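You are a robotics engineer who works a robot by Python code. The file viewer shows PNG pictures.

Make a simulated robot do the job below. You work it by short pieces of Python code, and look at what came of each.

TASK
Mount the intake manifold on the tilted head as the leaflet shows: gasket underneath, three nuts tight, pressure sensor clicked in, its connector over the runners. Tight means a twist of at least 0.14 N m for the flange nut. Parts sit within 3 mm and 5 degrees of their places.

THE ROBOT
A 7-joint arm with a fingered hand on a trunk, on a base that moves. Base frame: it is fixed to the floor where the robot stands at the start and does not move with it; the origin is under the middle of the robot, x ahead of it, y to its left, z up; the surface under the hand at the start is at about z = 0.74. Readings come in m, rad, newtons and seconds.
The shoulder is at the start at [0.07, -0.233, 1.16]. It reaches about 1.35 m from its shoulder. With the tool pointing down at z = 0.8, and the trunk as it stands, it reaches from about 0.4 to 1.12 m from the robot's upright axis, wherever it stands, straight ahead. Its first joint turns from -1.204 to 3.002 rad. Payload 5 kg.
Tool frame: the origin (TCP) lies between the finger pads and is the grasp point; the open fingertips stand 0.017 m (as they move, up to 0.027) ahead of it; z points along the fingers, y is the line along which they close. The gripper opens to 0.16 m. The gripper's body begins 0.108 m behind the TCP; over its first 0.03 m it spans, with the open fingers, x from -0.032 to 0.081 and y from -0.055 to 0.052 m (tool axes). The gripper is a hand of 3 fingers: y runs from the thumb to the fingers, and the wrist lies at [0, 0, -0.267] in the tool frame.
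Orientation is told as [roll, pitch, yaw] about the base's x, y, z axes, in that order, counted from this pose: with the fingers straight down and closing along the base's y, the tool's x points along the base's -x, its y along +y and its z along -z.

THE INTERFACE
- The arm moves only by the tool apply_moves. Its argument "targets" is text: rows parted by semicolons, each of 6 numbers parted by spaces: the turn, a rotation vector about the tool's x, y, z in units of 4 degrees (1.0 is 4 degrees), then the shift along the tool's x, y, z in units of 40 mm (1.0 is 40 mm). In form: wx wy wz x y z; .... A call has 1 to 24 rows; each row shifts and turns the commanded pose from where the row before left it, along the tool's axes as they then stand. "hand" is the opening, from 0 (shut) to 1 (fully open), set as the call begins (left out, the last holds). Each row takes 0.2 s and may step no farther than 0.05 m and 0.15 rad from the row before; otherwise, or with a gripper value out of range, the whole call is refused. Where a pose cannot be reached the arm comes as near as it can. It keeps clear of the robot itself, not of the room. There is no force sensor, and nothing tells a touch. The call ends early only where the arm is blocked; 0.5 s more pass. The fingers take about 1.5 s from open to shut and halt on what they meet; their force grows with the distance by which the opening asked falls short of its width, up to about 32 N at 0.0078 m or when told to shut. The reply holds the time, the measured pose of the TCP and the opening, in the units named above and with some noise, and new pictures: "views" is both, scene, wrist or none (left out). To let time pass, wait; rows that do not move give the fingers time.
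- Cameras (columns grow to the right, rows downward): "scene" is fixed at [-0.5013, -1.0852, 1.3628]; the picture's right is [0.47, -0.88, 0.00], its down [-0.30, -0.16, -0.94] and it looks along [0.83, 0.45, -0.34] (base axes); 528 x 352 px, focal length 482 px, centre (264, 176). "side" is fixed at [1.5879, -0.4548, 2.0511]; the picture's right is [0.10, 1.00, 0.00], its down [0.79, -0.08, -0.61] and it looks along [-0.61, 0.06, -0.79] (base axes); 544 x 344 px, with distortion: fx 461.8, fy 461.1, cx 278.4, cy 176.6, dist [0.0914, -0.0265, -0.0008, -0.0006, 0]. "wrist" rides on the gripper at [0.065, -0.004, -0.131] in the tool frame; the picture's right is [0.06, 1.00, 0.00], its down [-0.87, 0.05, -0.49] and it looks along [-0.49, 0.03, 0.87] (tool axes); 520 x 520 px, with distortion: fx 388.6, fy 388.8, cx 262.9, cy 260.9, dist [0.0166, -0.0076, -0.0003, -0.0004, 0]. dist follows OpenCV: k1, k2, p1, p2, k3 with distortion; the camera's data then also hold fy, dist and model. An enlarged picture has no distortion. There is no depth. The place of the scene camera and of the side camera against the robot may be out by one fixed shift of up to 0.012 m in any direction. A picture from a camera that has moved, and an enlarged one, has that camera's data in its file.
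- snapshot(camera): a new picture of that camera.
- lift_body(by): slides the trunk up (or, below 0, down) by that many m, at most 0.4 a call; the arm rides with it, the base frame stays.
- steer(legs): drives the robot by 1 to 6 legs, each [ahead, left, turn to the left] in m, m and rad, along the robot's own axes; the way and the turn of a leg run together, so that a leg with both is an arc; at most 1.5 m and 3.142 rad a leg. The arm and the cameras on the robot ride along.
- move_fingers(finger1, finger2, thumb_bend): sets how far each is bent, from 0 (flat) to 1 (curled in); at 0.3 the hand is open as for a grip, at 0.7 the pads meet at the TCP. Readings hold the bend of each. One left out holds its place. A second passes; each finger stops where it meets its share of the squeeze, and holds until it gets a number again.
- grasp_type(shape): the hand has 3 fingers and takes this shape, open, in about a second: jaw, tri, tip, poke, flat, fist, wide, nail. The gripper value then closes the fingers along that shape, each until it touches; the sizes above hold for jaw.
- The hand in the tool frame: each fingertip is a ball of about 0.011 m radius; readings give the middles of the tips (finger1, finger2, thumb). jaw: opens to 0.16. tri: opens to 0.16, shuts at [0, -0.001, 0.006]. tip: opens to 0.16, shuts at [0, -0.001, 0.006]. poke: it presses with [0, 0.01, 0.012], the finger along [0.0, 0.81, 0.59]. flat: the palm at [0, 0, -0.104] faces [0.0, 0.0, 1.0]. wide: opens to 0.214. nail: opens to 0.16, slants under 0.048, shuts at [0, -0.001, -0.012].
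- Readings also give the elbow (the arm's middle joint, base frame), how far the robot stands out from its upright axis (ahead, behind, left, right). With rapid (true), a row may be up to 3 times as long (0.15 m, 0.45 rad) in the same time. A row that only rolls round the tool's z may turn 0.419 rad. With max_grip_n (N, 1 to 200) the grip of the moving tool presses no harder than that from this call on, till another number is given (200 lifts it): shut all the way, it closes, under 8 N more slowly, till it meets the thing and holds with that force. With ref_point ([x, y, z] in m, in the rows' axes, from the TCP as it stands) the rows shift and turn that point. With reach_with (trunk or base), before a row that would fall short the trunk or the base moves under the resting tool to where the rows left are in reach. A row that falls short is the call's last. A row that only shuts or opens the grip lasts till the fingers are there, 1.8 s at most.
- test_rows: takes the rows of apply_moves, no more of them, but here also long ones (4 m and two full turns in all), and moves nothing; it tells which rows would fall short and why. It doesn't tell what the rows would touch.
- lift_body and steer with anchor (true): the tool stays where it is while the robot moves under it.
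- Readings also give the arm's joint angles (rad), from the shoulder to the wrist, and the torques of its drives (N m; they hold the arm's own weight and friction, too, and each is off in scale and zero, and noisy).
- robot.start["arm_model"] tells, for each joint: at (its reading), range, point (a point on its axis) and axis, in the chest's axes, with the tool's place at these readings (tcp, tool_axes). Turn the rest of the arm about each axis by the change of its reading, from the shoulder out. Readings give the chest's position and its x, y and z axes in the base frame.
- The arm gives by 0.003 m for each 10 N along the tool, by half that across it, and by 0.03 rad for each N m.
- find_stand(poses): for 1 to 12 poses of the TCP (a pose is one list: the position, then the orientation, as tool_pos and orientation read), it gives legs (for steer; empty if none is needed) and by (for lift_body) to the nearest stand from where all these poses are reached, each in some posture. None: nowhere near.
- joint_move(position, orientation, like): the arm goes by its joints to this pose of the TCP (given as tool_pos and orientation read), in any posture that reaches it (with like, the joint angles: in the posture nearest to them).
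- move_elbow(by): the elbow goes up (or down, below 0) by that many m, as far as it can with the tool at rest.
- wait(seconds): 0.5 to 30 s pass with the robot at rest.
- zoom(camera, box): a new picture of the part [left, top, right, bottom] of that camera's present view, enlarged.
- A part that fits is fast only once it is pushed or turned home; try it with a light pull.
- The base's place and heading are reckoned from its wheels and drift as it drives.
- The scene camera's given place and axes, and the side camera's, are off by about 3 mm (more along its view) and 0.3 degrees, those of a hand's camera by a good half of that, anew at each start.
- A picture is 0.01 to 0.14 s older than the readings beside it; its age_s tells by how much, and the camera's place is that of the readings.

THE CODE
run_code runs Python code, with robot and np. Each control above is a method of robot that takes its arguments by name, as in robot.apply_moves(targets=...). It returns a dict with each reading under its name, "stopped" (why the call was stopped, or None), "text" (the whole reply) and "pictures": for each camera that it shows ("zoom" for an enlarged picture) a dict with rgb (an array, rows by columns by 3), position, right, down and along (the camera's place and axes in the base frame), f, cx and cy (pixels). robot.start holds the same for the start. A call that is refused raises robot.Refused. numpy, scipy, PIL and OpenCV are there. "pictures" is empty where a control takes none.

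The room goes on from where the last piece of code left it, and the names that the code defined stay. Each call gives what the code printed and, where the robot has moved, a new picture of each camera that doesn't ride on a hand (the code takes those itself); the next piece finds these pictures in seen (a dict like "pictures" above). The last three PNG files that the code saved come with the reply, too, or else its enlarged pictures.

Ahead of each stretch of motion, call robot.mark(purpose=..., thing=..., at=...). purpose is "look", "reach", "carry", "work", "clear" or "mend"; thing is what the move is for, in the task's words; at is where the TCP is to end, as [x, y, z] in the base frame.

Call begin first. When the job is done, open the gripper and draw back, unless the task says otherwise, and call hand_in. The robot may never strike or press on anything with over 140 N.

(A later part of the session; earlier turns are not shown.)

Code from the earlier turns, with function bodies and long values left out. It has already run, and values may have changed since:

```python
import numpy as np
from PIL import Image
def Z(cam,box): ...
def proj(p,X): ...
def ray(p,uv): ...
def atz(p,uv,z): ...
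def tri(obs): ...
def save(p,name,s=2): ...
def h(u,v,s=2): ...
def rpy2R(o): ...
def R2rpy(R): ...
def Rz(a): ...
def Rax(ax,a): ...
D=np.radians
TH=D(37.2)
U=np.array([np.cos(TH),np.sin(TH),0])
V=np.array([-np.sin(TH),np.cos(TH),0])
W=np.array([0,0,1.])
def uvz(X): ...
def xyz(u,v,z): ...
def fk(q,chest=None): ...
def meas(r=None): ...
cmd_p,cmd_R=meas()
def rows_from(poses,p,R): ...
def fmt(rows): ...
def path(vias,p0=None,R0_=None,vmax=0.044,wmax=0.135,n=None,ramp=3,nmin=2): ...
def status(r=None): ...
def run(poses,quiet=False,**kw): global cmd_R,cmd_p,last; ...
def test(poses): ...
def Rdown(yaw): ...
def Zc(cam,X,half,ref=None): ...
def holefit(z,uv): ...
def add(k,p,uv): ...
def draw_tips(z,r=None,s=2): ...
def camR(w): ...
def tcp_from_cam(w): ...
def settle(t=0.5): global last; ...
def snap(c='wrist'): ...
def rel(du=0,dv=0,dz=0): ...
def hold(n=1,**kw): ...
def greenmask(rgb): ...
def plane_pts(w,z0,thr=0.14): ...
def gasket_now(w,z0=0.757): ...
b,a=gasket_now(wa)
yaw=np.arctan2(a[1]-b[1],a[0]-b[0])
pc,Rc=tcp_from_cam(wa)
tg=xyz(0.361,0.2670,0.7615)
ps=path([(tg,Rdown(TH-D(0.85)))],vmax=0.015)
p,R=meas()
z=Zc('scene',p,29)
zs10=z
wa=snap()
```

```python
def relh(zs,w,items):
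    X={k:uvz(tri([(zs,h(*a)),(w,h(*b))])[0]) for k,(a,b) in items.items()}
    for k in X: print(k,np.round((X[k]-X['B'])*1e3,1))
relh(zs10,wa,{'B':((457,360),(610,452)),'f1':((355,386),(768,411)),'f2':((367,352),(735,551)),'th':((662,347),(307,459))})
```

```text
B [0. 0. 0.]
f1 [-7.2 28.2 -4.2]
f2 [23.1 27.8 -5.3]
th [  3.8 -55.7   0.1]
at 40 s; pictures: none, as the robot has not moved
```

```python
run(path([(rel(0,0.0003,0.002),Rax(U,D(2.1))@cmd_R)],vmax=0.004))
settle()
p,R=meas(); z=Zc('scene',p,29); save(z,'a.png',2); zs10=z
wa=snap(); save(wa,'w.png',2)
```

```text
t 41.3 stopped None uvz [0.3591 0.2677 0.7642] rpy [ 2.12  0.29 36.27] w 0.0633 | err mm [-1.94  0.41  0.7 ] deg [-0.13  0.22 -0.08]
   q [1.96, 0.276, -2.187, 1.883, -0.96, 0.23, 0.925] elbow [0.584, -0.3537, 1.3487] trunk [-0.55, 0.39]
   tips [[0.0142, 0.0422, 0.0069], [-0.0149, 0.0428, 0.006], [0.0001, -0.0441, 0.0047]] tau [49.68, 0.98, 14.93, -2.06, 0.35, -0.15, 0.09]
at 42 s; pictures: scene, side, a.png, w.png
```

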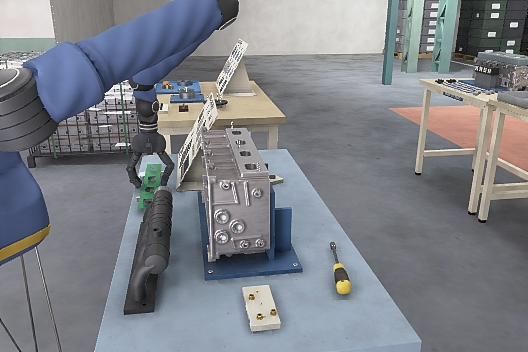

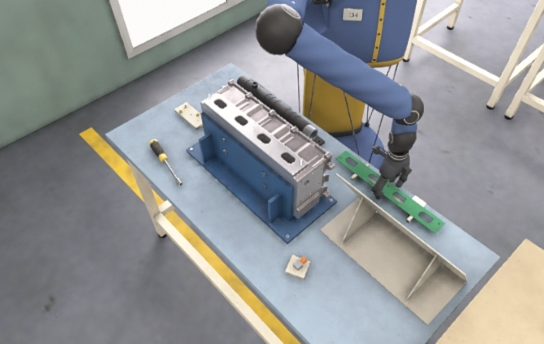

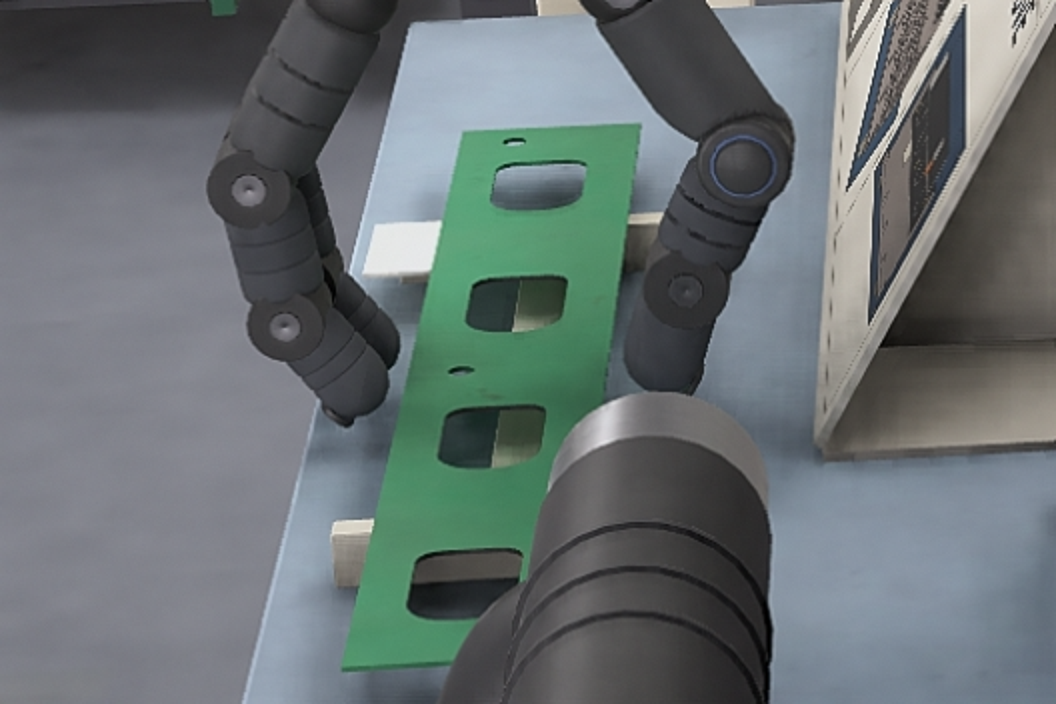

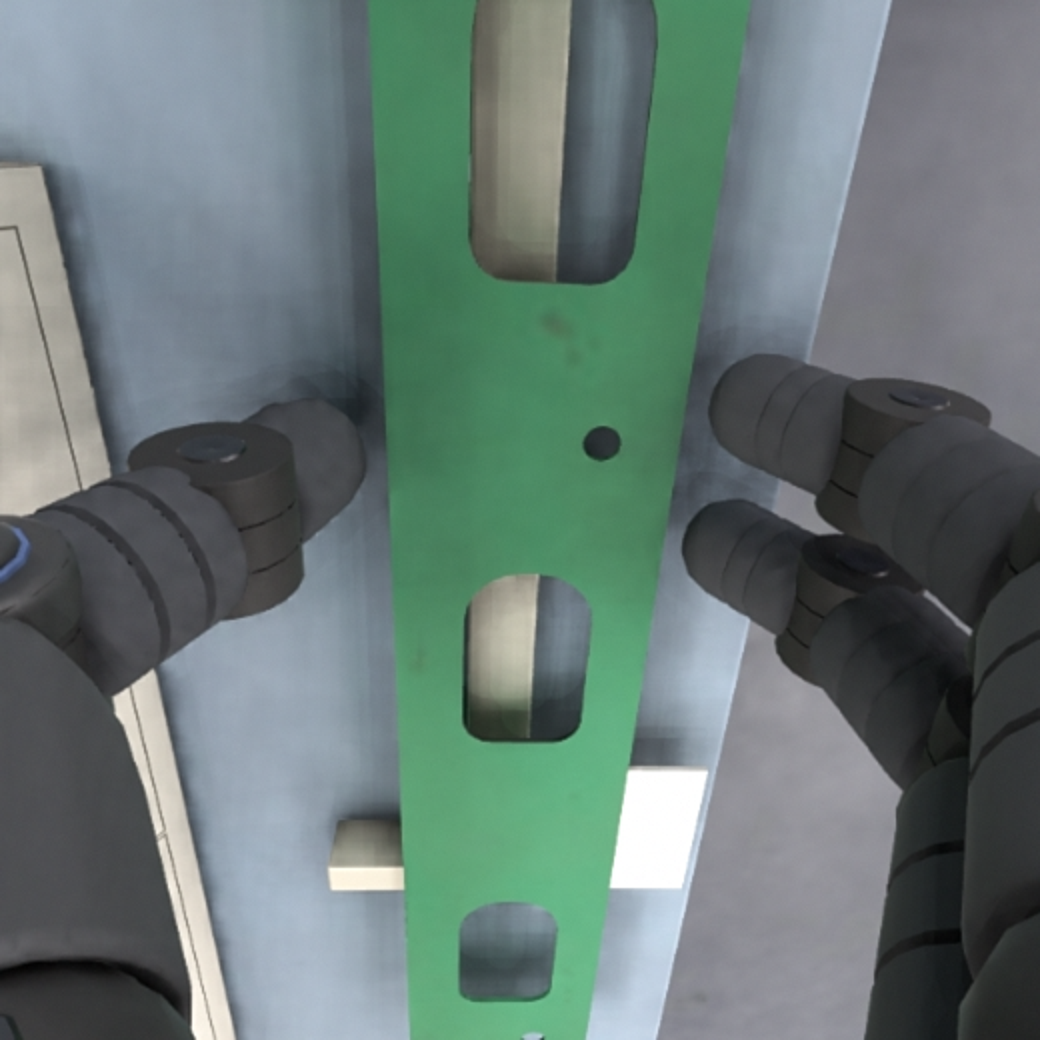

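```python
run([(rel(0,0,-0.0006),cmd_R)]*3,hand=0.051/0.16,max_grip_n=16)
za=Zc('scene',p,29); wa=snap()
settle(0.7); status()
zb=Zc('scene',p,29); wb=snap()
save(zb,'a.png',2)
Image.fromarray(np.hstack([za['rgb'],zb['rgb']])).save('b.png')
Image.fromarray(np.hstack([wa['rgb'],wb['rgb']])).save('w.png')
```

```text
t 43.3 stopped None uvz [0.3591 0.2678 0.7642] rpy [ 2.12  0.29 36.27] w 0.0527 | err mm [-1.88  0.49  1.3 ] deg [-0.13  0.22 -0.08]
   q [1.958, 0.276, -2.187, 1.883, -0.96, 0.23, 0.923] elbow [0.584, -0.3537, 1.3487] trunk [-0.55, 0.39]
   tips [[0.0151, 0.0361, 0.006], [-0.0149, 0.0376, 0.0062], [0.0, -0.0395, 0.0055]] tau [48.33, -0.74, 14.02, -3.3, 0.05, -0.17, 0.14]
t 44.0 stopped None uvz [0.3591 0.2678 0.7643] rpy [ 2.12  0.29 36.27] w 0.0526 | err mm [-1.88  0.49  1.4 ] deg [-0.13  0.22 -0.08]
   q [1.958, 0.276, -2.187, 1.883, -0.96, 0.232, 0.923] elbow [0.5834, -0.3576, 1.3516] trunk [-0.55, 0.39]
   tips [[0.0151, 0.0361, 0.006], [-0.0149, 0.0376, 0.0062], [0.0002, -0.038, 0.0051]] tau [48.27, 0.06, 15.08, -2.85, 0.3, -0.32, 0.12]
at 44 s; pictures: scene, side, a.png, b.png, w.png
```

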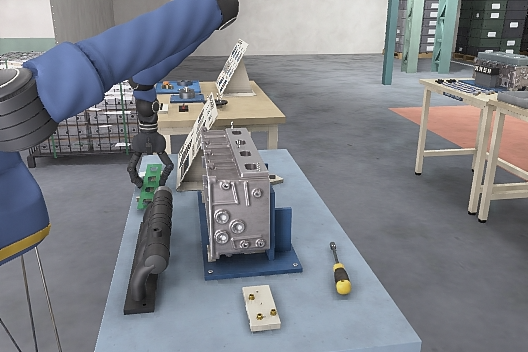

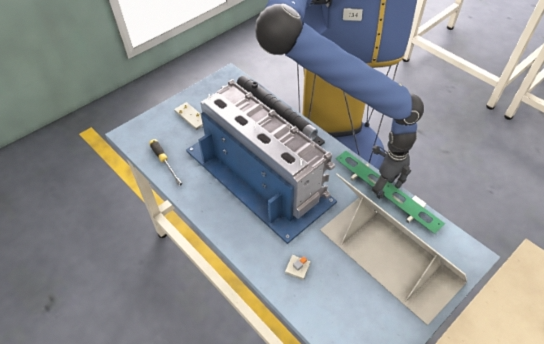

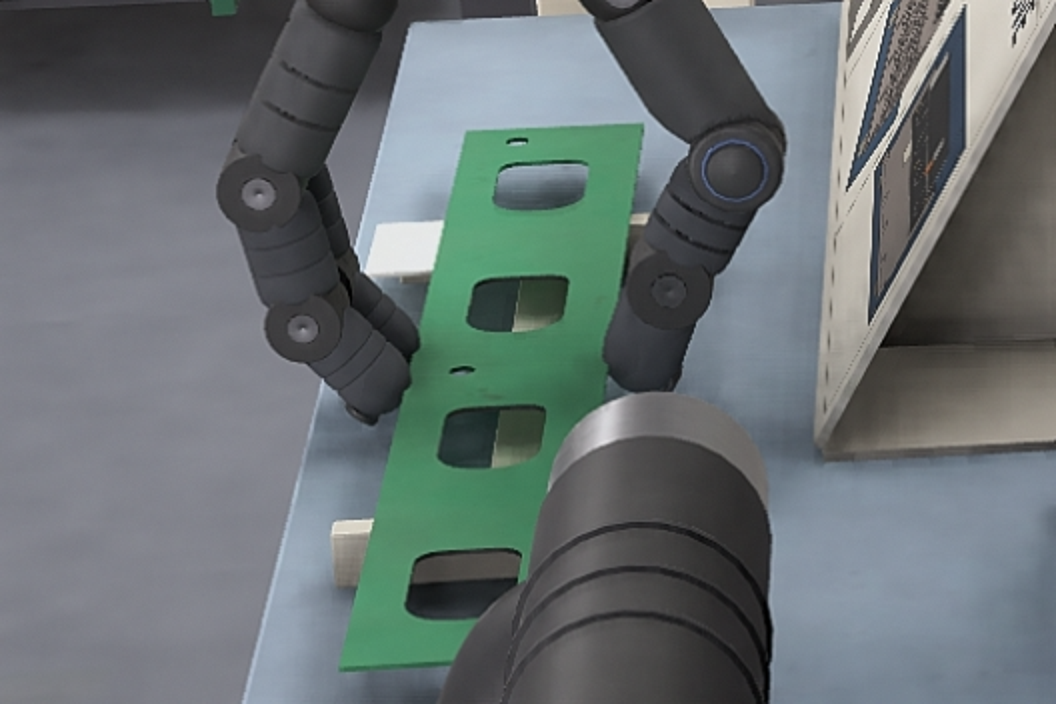

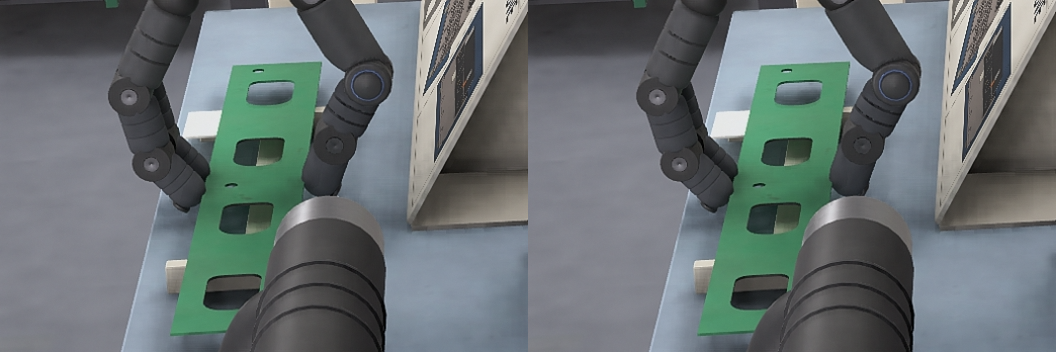

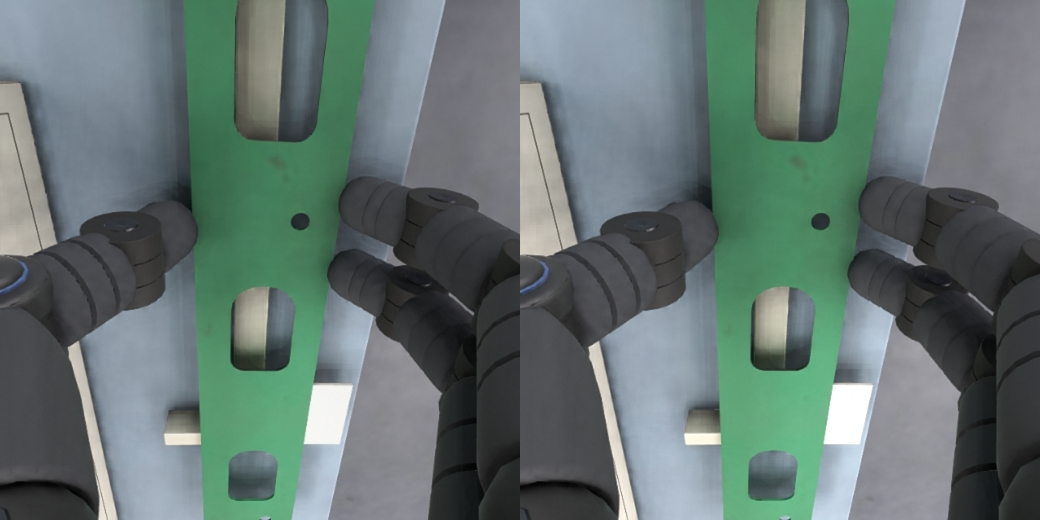

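```python
robot.mark(purpose='carry',thing='gasket',at=[float(x) for x in xyz(0.007,-0.014,1.01)])
run(path([(rel(0,0,0.02),cmd_R)],vmax=0.012))
p,R=meas()
za=Zc('scene',p,29); wa=snap()
save(za,'a.png',2)
Image.fromarray(np.hstack([wb['rgb'],wa['rgb']])).save('w.png')
```

```text
t 45.5 stopped None uvz [0.3583 0.2682 0.7834] rpy [ 2.12  0.29 36.27] w 0.0508 | err mm [-2.72  0.87  0.5 ] deg [-0.13  0.22 -0.08]
   q [1.981, 0.283, -2.171, 1.89, -0.977, 0.253, 0.925] elbow [0.5802, -0.3609, 1.3599] trunk [-0.55, 0.39]
   tips [[0.0151, 0.0361, 0.006], [-0.0152, 0.0364, 0.0068], [0.0005, -0.0371, 0.0057]] tau [49.83, -0.48, 16.33, -4.13, 0.39, 0.03, 0.15]
at 46 s; pictures: scene, side, a.png, w.png
```

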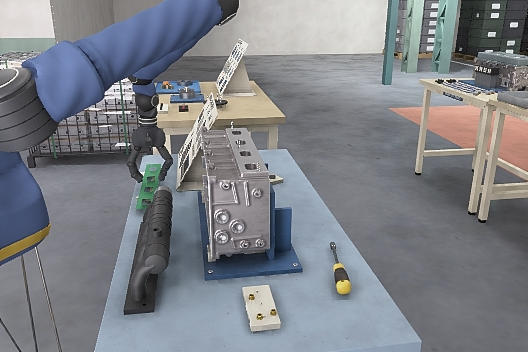

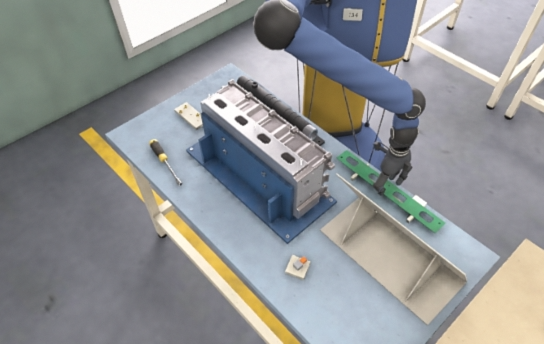

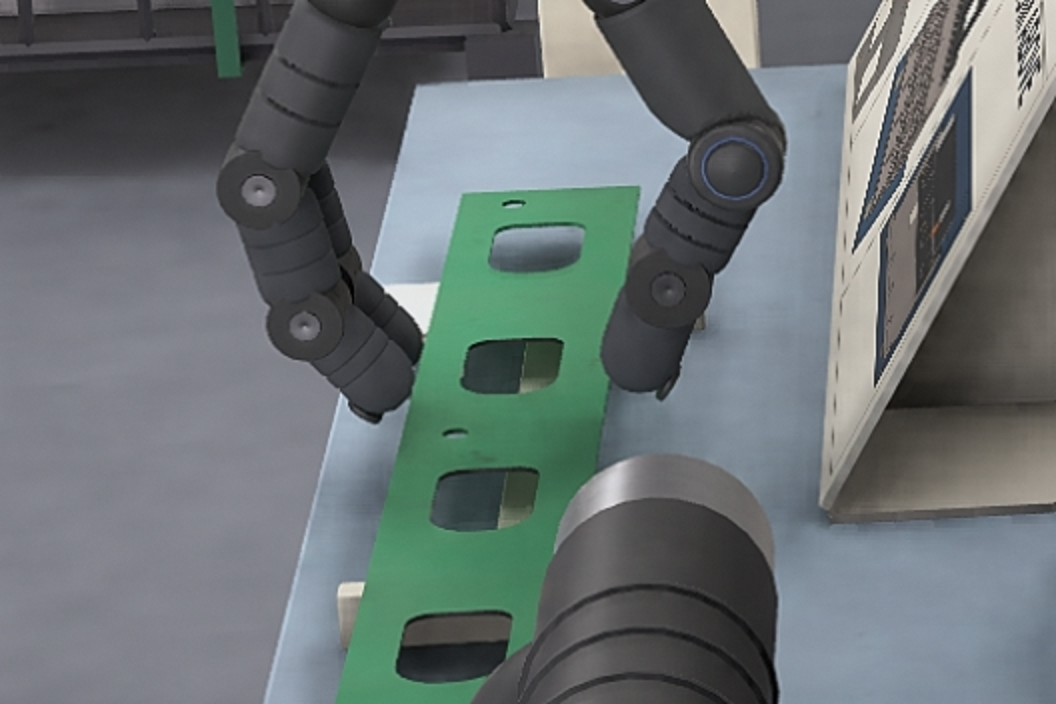

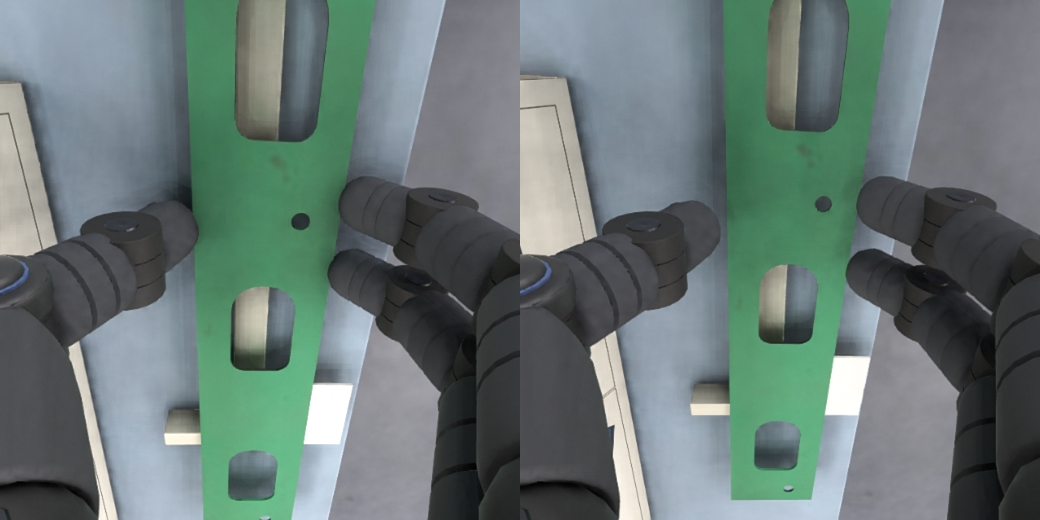

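```python
robot.mark(purpose='mend',thing='gasket',at=[float(x) for x in xyz(0.361,0.269,0.76)])
run(path([(rel(0,0.002,0.025),Rdown(TH-D(0.6)))],vmax=0.02),quiet=True)
last=robot.grasp_type(shape='nail')
run(path([(rel(0,0,-0.025),cmd_R)],vmax=0.004),hand=0.042/0.16,max_grip_n=16)
settle(); status()
p,R=meas(); z=Zc('scene',p,29); save(z,'a.png',3); zs11=z
wa=snap(); save(wa,'w.png',2)
```

```text
t 52.1 stopped None uvz [0.36   0.2709 0.7829] rpy [-0.29  0.17 36.73] w 0.0411 | err mm [-1.02  1.6   0.  ] deg [-0.33 -0.03  0.13]
   q [1.988, 0.258, -2.175, 1.901, -0.993, 0.229, 0.944] elbow [0.5827, -0.348, 1.3625] trunk [-0.55, 0.39]
   tips [[0.0153, 0.031, -0.012], [-0.0148, 0.0311, -0.0119], [0.0007, -0.0329, -0.0127]] tau [48.61, -0.3, 14.14, -4.92, 0.36, -0.16, 0.2]
t 52.6 stopped None uvz [0.3599 0.271  0.783 ] rpy [-0.29  0.17 36.73] w 0.0411 | err mm [-1.1   1.66  0.1 ] deg [-0.33 -0.03  0.13]
   q [1.988, 0.258, -2.175, 1.901, -0.993, 0.229, 0.944] elbow [0.5827, -0.348, 1.3625] trunk [-0.55, 0.39]
   tips [[0.0153, 0.031, -0.012], [-0.0148, 0.0311, -0.0119], [0.0007, -0.0329, -0.0127]] tau [48.73, 0.65, 13.9, -3.46, 0.22, -0.08, 0.21]
at 53 s; pictures: scene, side, a.png, w.png
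```

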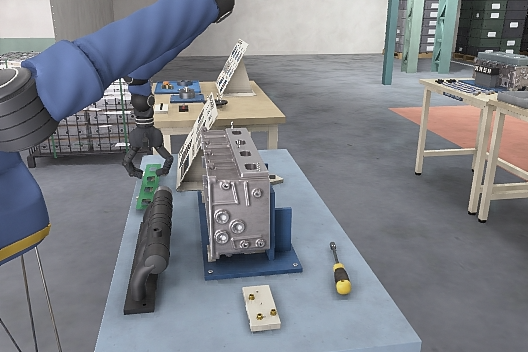

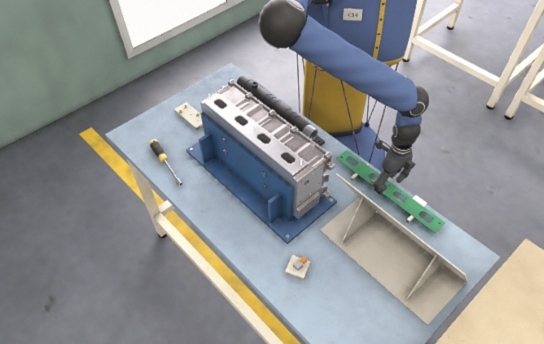

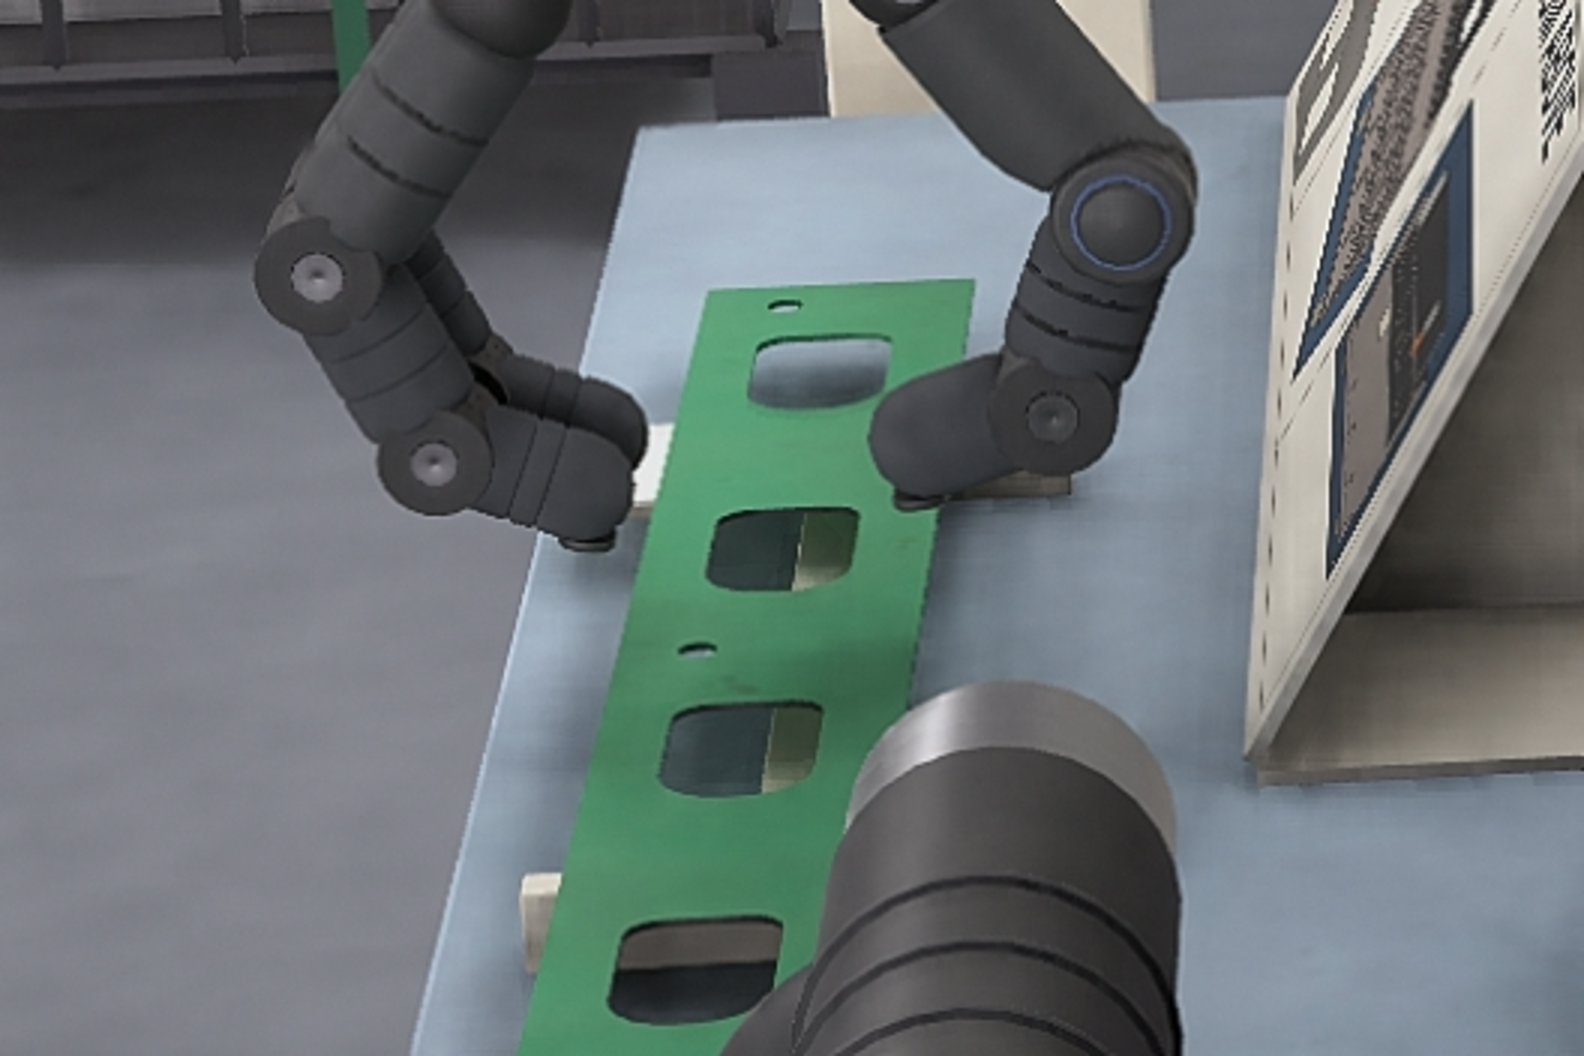

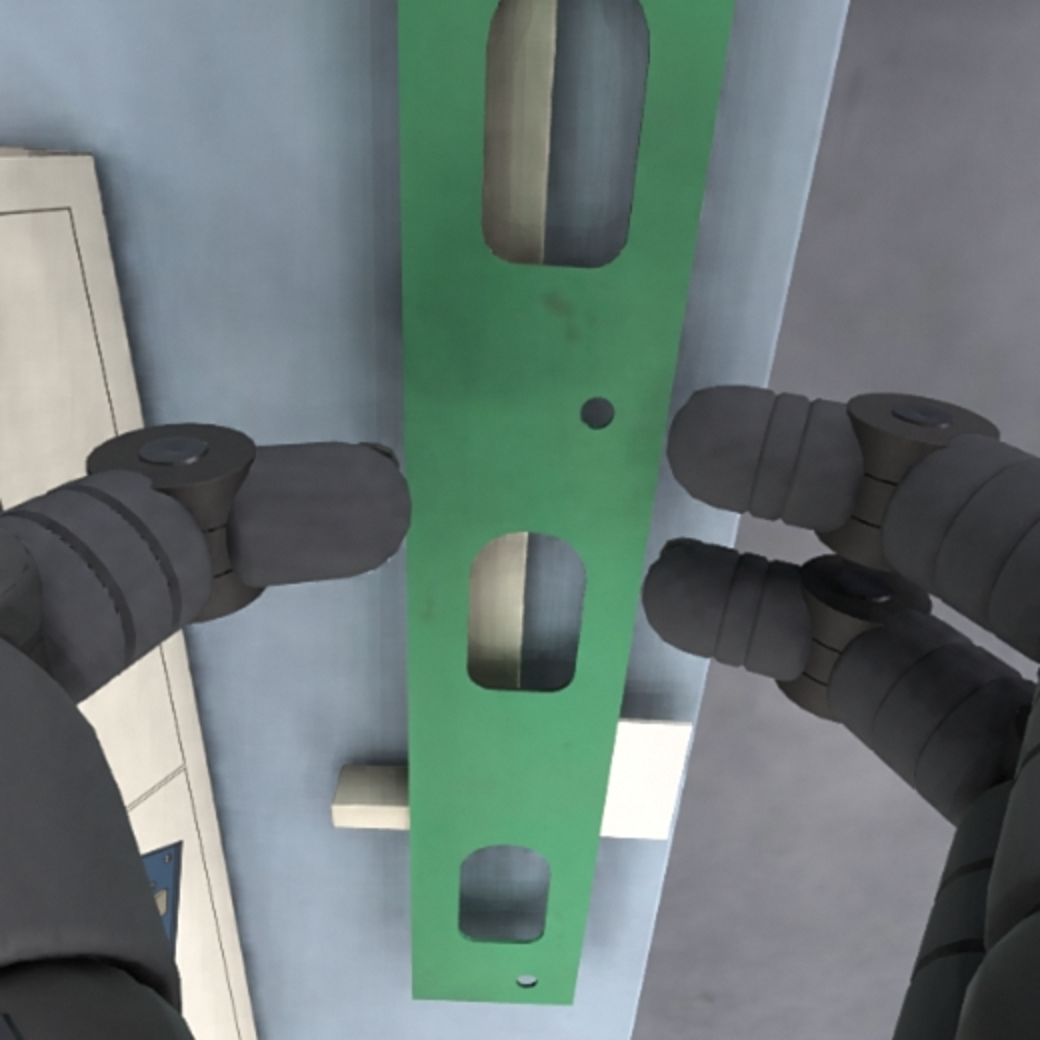

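```python
z=Zc('wrist',xyz(0.352,0.283,0.757),43,wa); c,s=holefit(z,(260,260)); b=uvz(atz(z,c,0.757))
z=Zc('wrist',xyz(0.558,0.281,0.757),43,wa); c,s=holefit(z,proj(z,xyz(0.558,0.281,0.757))); a=uvz(atz(z,c,0.757))
yaw=np.arctan2(a[1]-b[1],a[0]-b[0]); print(a,b,np.degrees(yaw))
tg=xyz(b[0]+0.0085,b[1]-0.0112-0.0025,0.7530)
run([(cmd_p,cmd_R)]+path([(tg,Rdown(TH+yaw-D(0.1)))],vmax=0.012),hand=0.055/0.16)
settle()
p,R=meas(); z=Zc('scene',p+0.01*W,29); save(z,'a.png',3); zs11=z
wa=snap(); save(wa,'w.png',2)
```

```text
[0.5602 0.2812 0.757 ] [0.3532 0.2846 0.757 ] -0.9562196190670715
t 54.6 stopped None uvz [0.3592 0.2721 0.7535] rpy [-0.11  0.34 36.33] w 0.0529 | err mm [-2.51  1.22  0.5 ] deg [-0.3   0.21  0.18]
   q [1.953, 0.248, -2.196, 1.887, -0.972, 0.197, 0.949] elbow [0.5914, -0.3414, 1.3476] trunk [-0.55, 0.39]
   tips [[0.015, 0.0376, -0.0069], [-0.0157, 0.0376, -0.0071], [-0.0004, -0.0383, -0.0078]] tau [49.06, 0.77, 16.33, -2.84, 0.35, -0.07, 0.14]
at 55 s; pictures: scene, side, a.png, w.png
```

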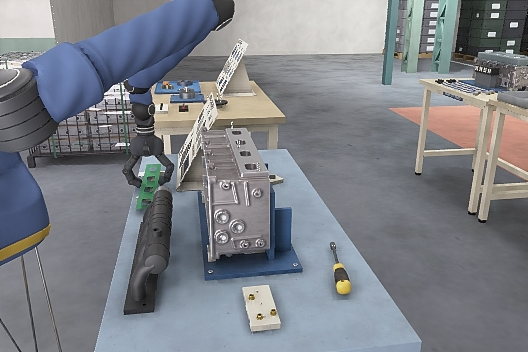

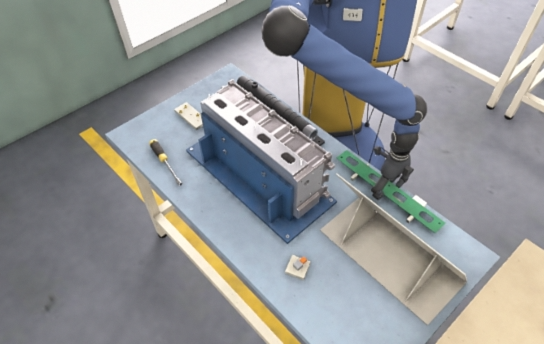

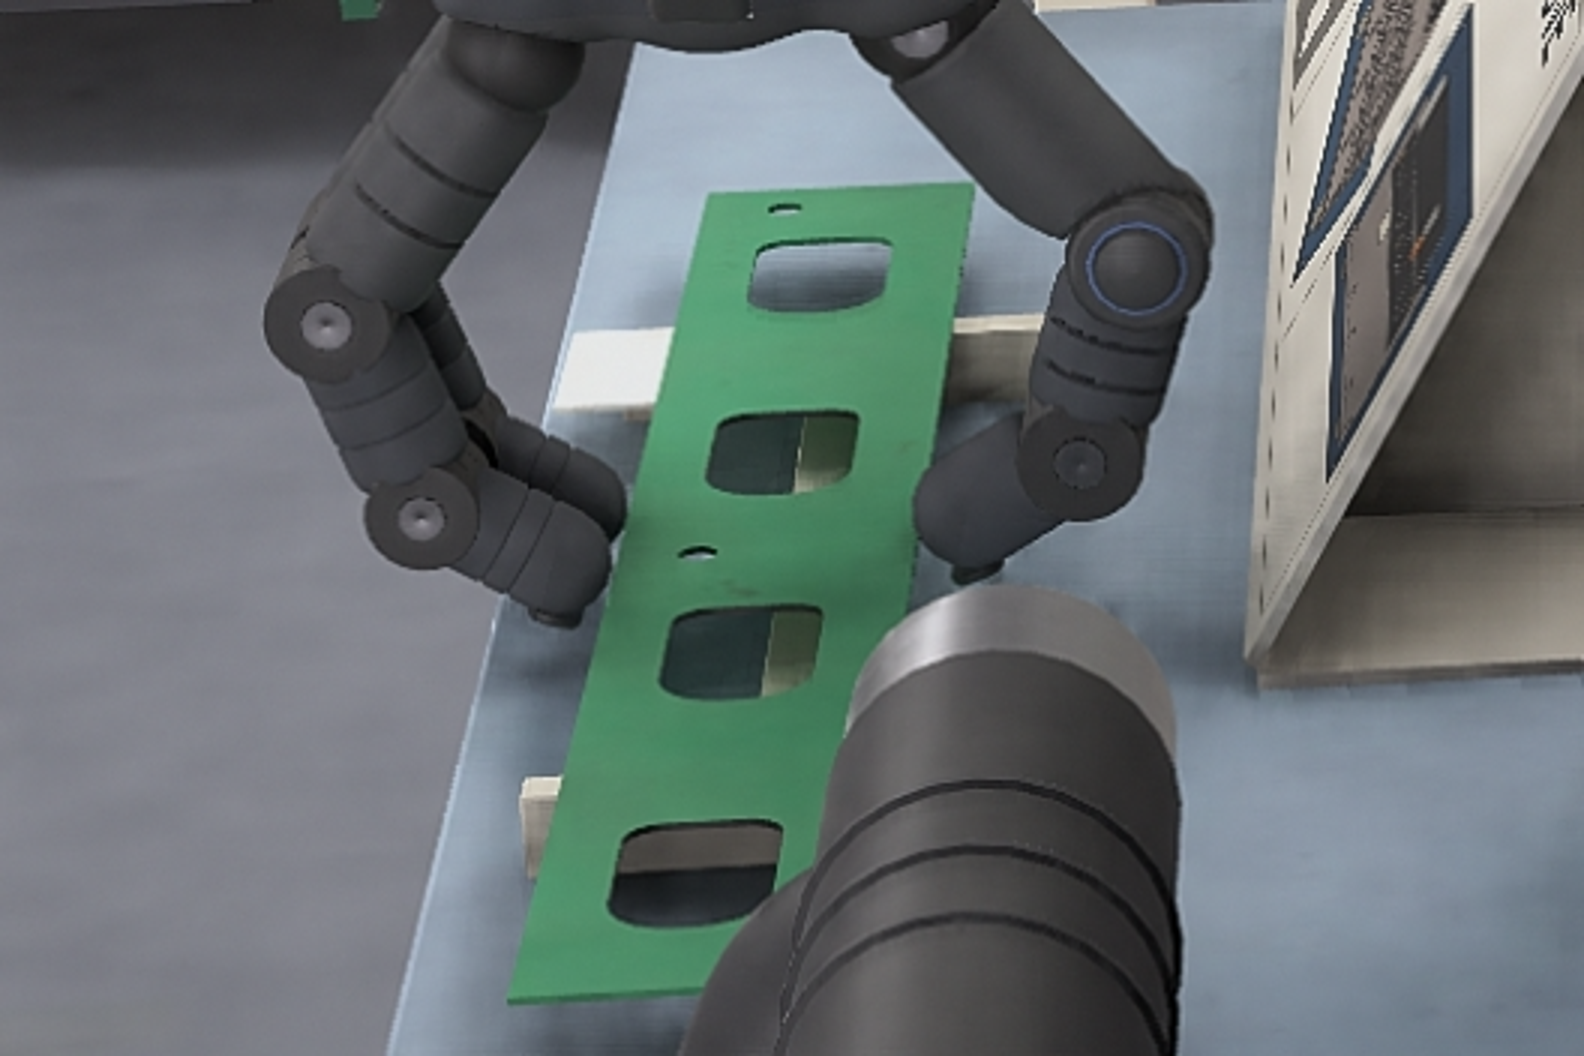

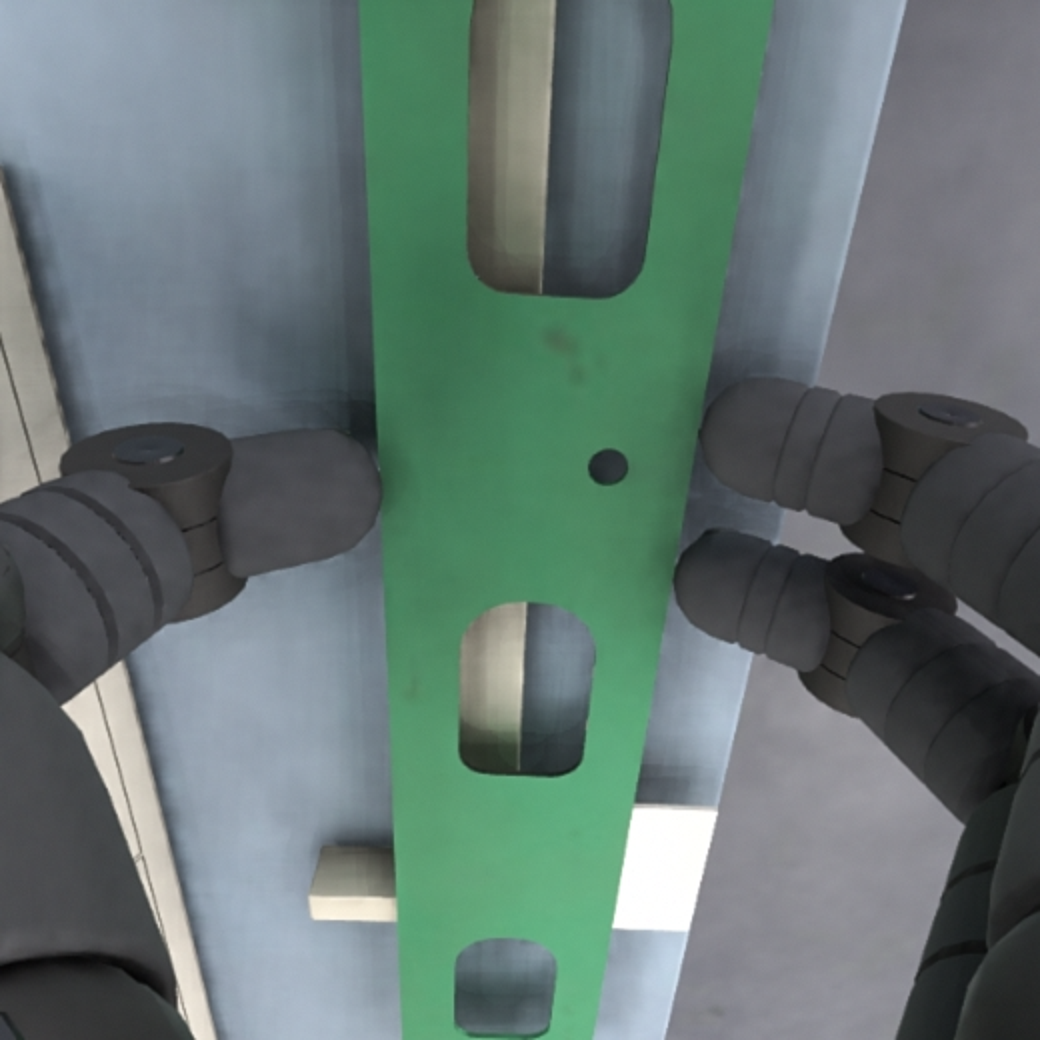

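```python
hold(4,hand=0.038/0.16,max_grip_n=20)
settle(); status()
p,R=meas(); z=Zc('scene',p+0.01*W,29); save(z,'a.png',3); zs11=z
wa=snap(); save(wa,'w.png',1)
```

```text
t 56.3 stopped None uvz [0.3591 0.2723 0.7538] rpy [-0.11  0.23 36.33] w 0.0475 | err mm [-2.53  1.36  0.8 ] deg [-0.23  0.12  0.18]
   q [1.955, 0.248, -2.196, 1.887, -0.972, 0.199, 0.948] elbow [0.5914, -0.3414, 1.3476] trunk [-0.55, 0.39]
   tips [[0.0153, 0.0329, -0.0122], [-0.0154, 0.0335, -0.012], [0.0003, -0.0348, -0.0117]] tau [49.68, -0.12, 15.32, -1.84, 0.57, 0.03, 0.2]
t 56.8 stopped None uvz [0.3592 0.2724 0.7539] rpy [-0.11  0.23 36.33] w 0.0477 | err mm [-2.47  1.44  0.9 ] deg [-0.23  0.12  0.18]
   q [1.955, 0.248, -2.196, 1.887, -0.972, 0.197, 0.949] elbow [0.5914, -0.3414, 1.3476] trunk [-0.55, 0.39]
   tips [[0.0153, 0.0329, -0.0122], [-0.0155, 0.0325, -0.0121], [0.0003, -0.0348, -0.0117]] tau [48.6, 0.46, 15.13, -2.6, 0.21, -0.17, 0.16]
at 57 s; pictures: scene, side, a.png, w.png
```

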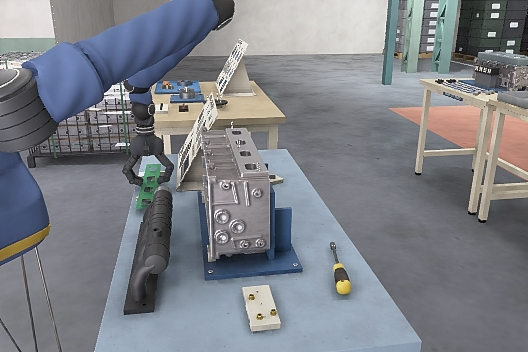

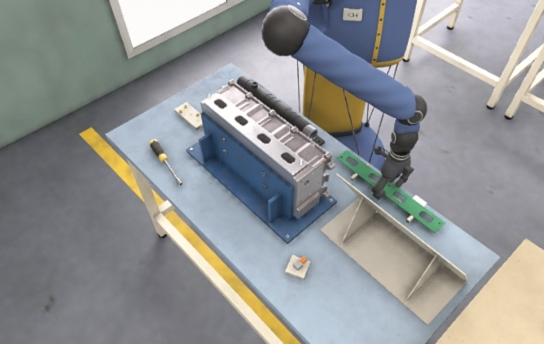

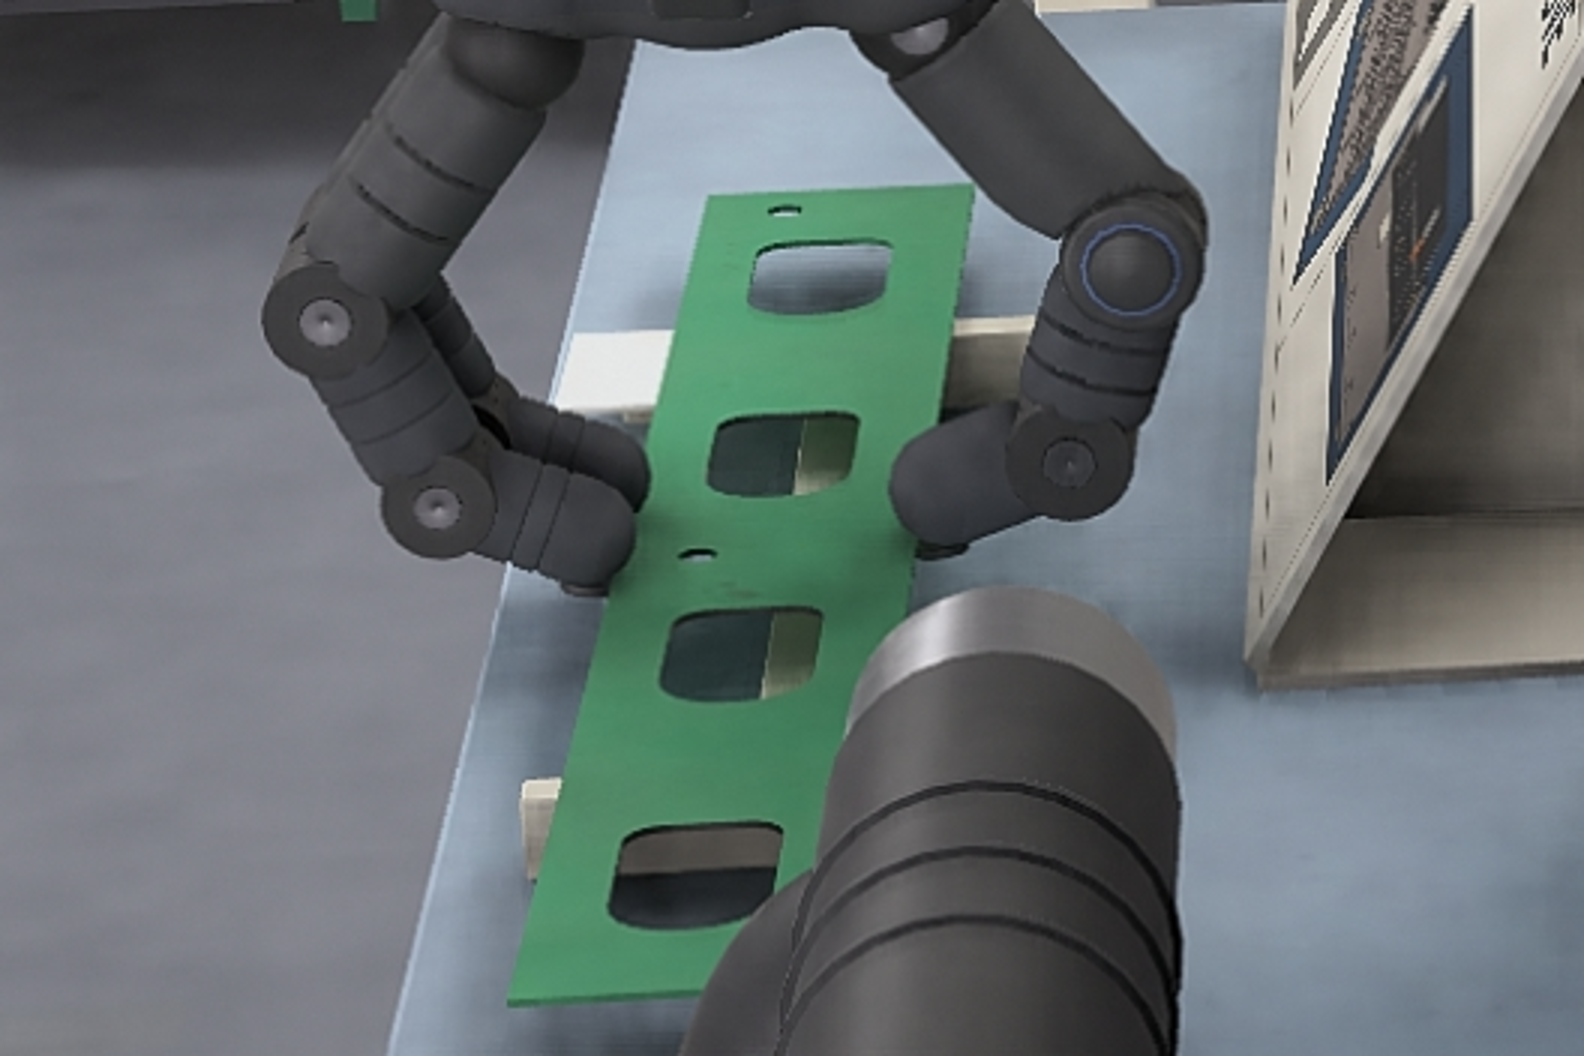

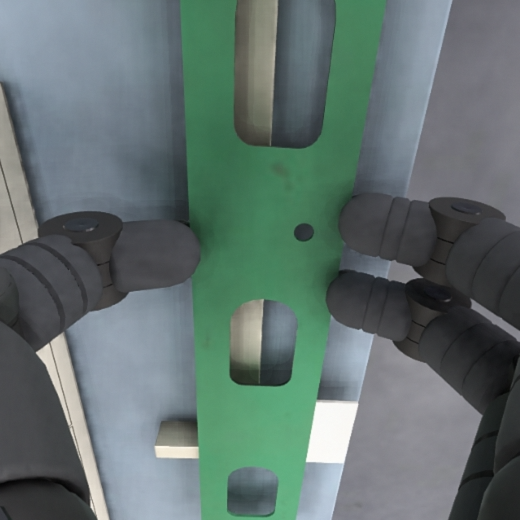

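```python
robot.mark(purpose='carry',thing='gasket',at=[float(x) for x in xyz(0.007,-0.014,1.0)])
run(path([(rel(0,0,0.02),cmd_R)],vmax=0.008))
p,R=meas()
z=Zc('scene',p+0.01*W,29); save(z,'a.png',3); wb=snap()
Image.fromarray(np.hstack([wa['rgb'],wb['rgb']])).save('w.png')
```

```text
t 58.4 stopped None uvz [0.3601 0.2704 0.7726] rpy [-0.11  0.23 36.33] w 0.0471 | err mm [-1.56 -0.5  -0.4 ] deg [-0.23  0.12  0.18]
   q [1.976, 0.255, -2.18, 1.894, -0.988, 0.22, 0.949] elbow [0.5859, -0.346, 1.3568] trunk [-0.55, 0.39]
   tips [[0.0153, 0.0329, -0.0122], [-0.0155, 0.0325, -0.0121], [0.0001, -0.0347, -0.0131]] tau [49.39, 0.64, 16.08, -2.35, 0.28, -0.12, 0.32]
at 58 s; pictures: scene, side, a.png, w.png
```

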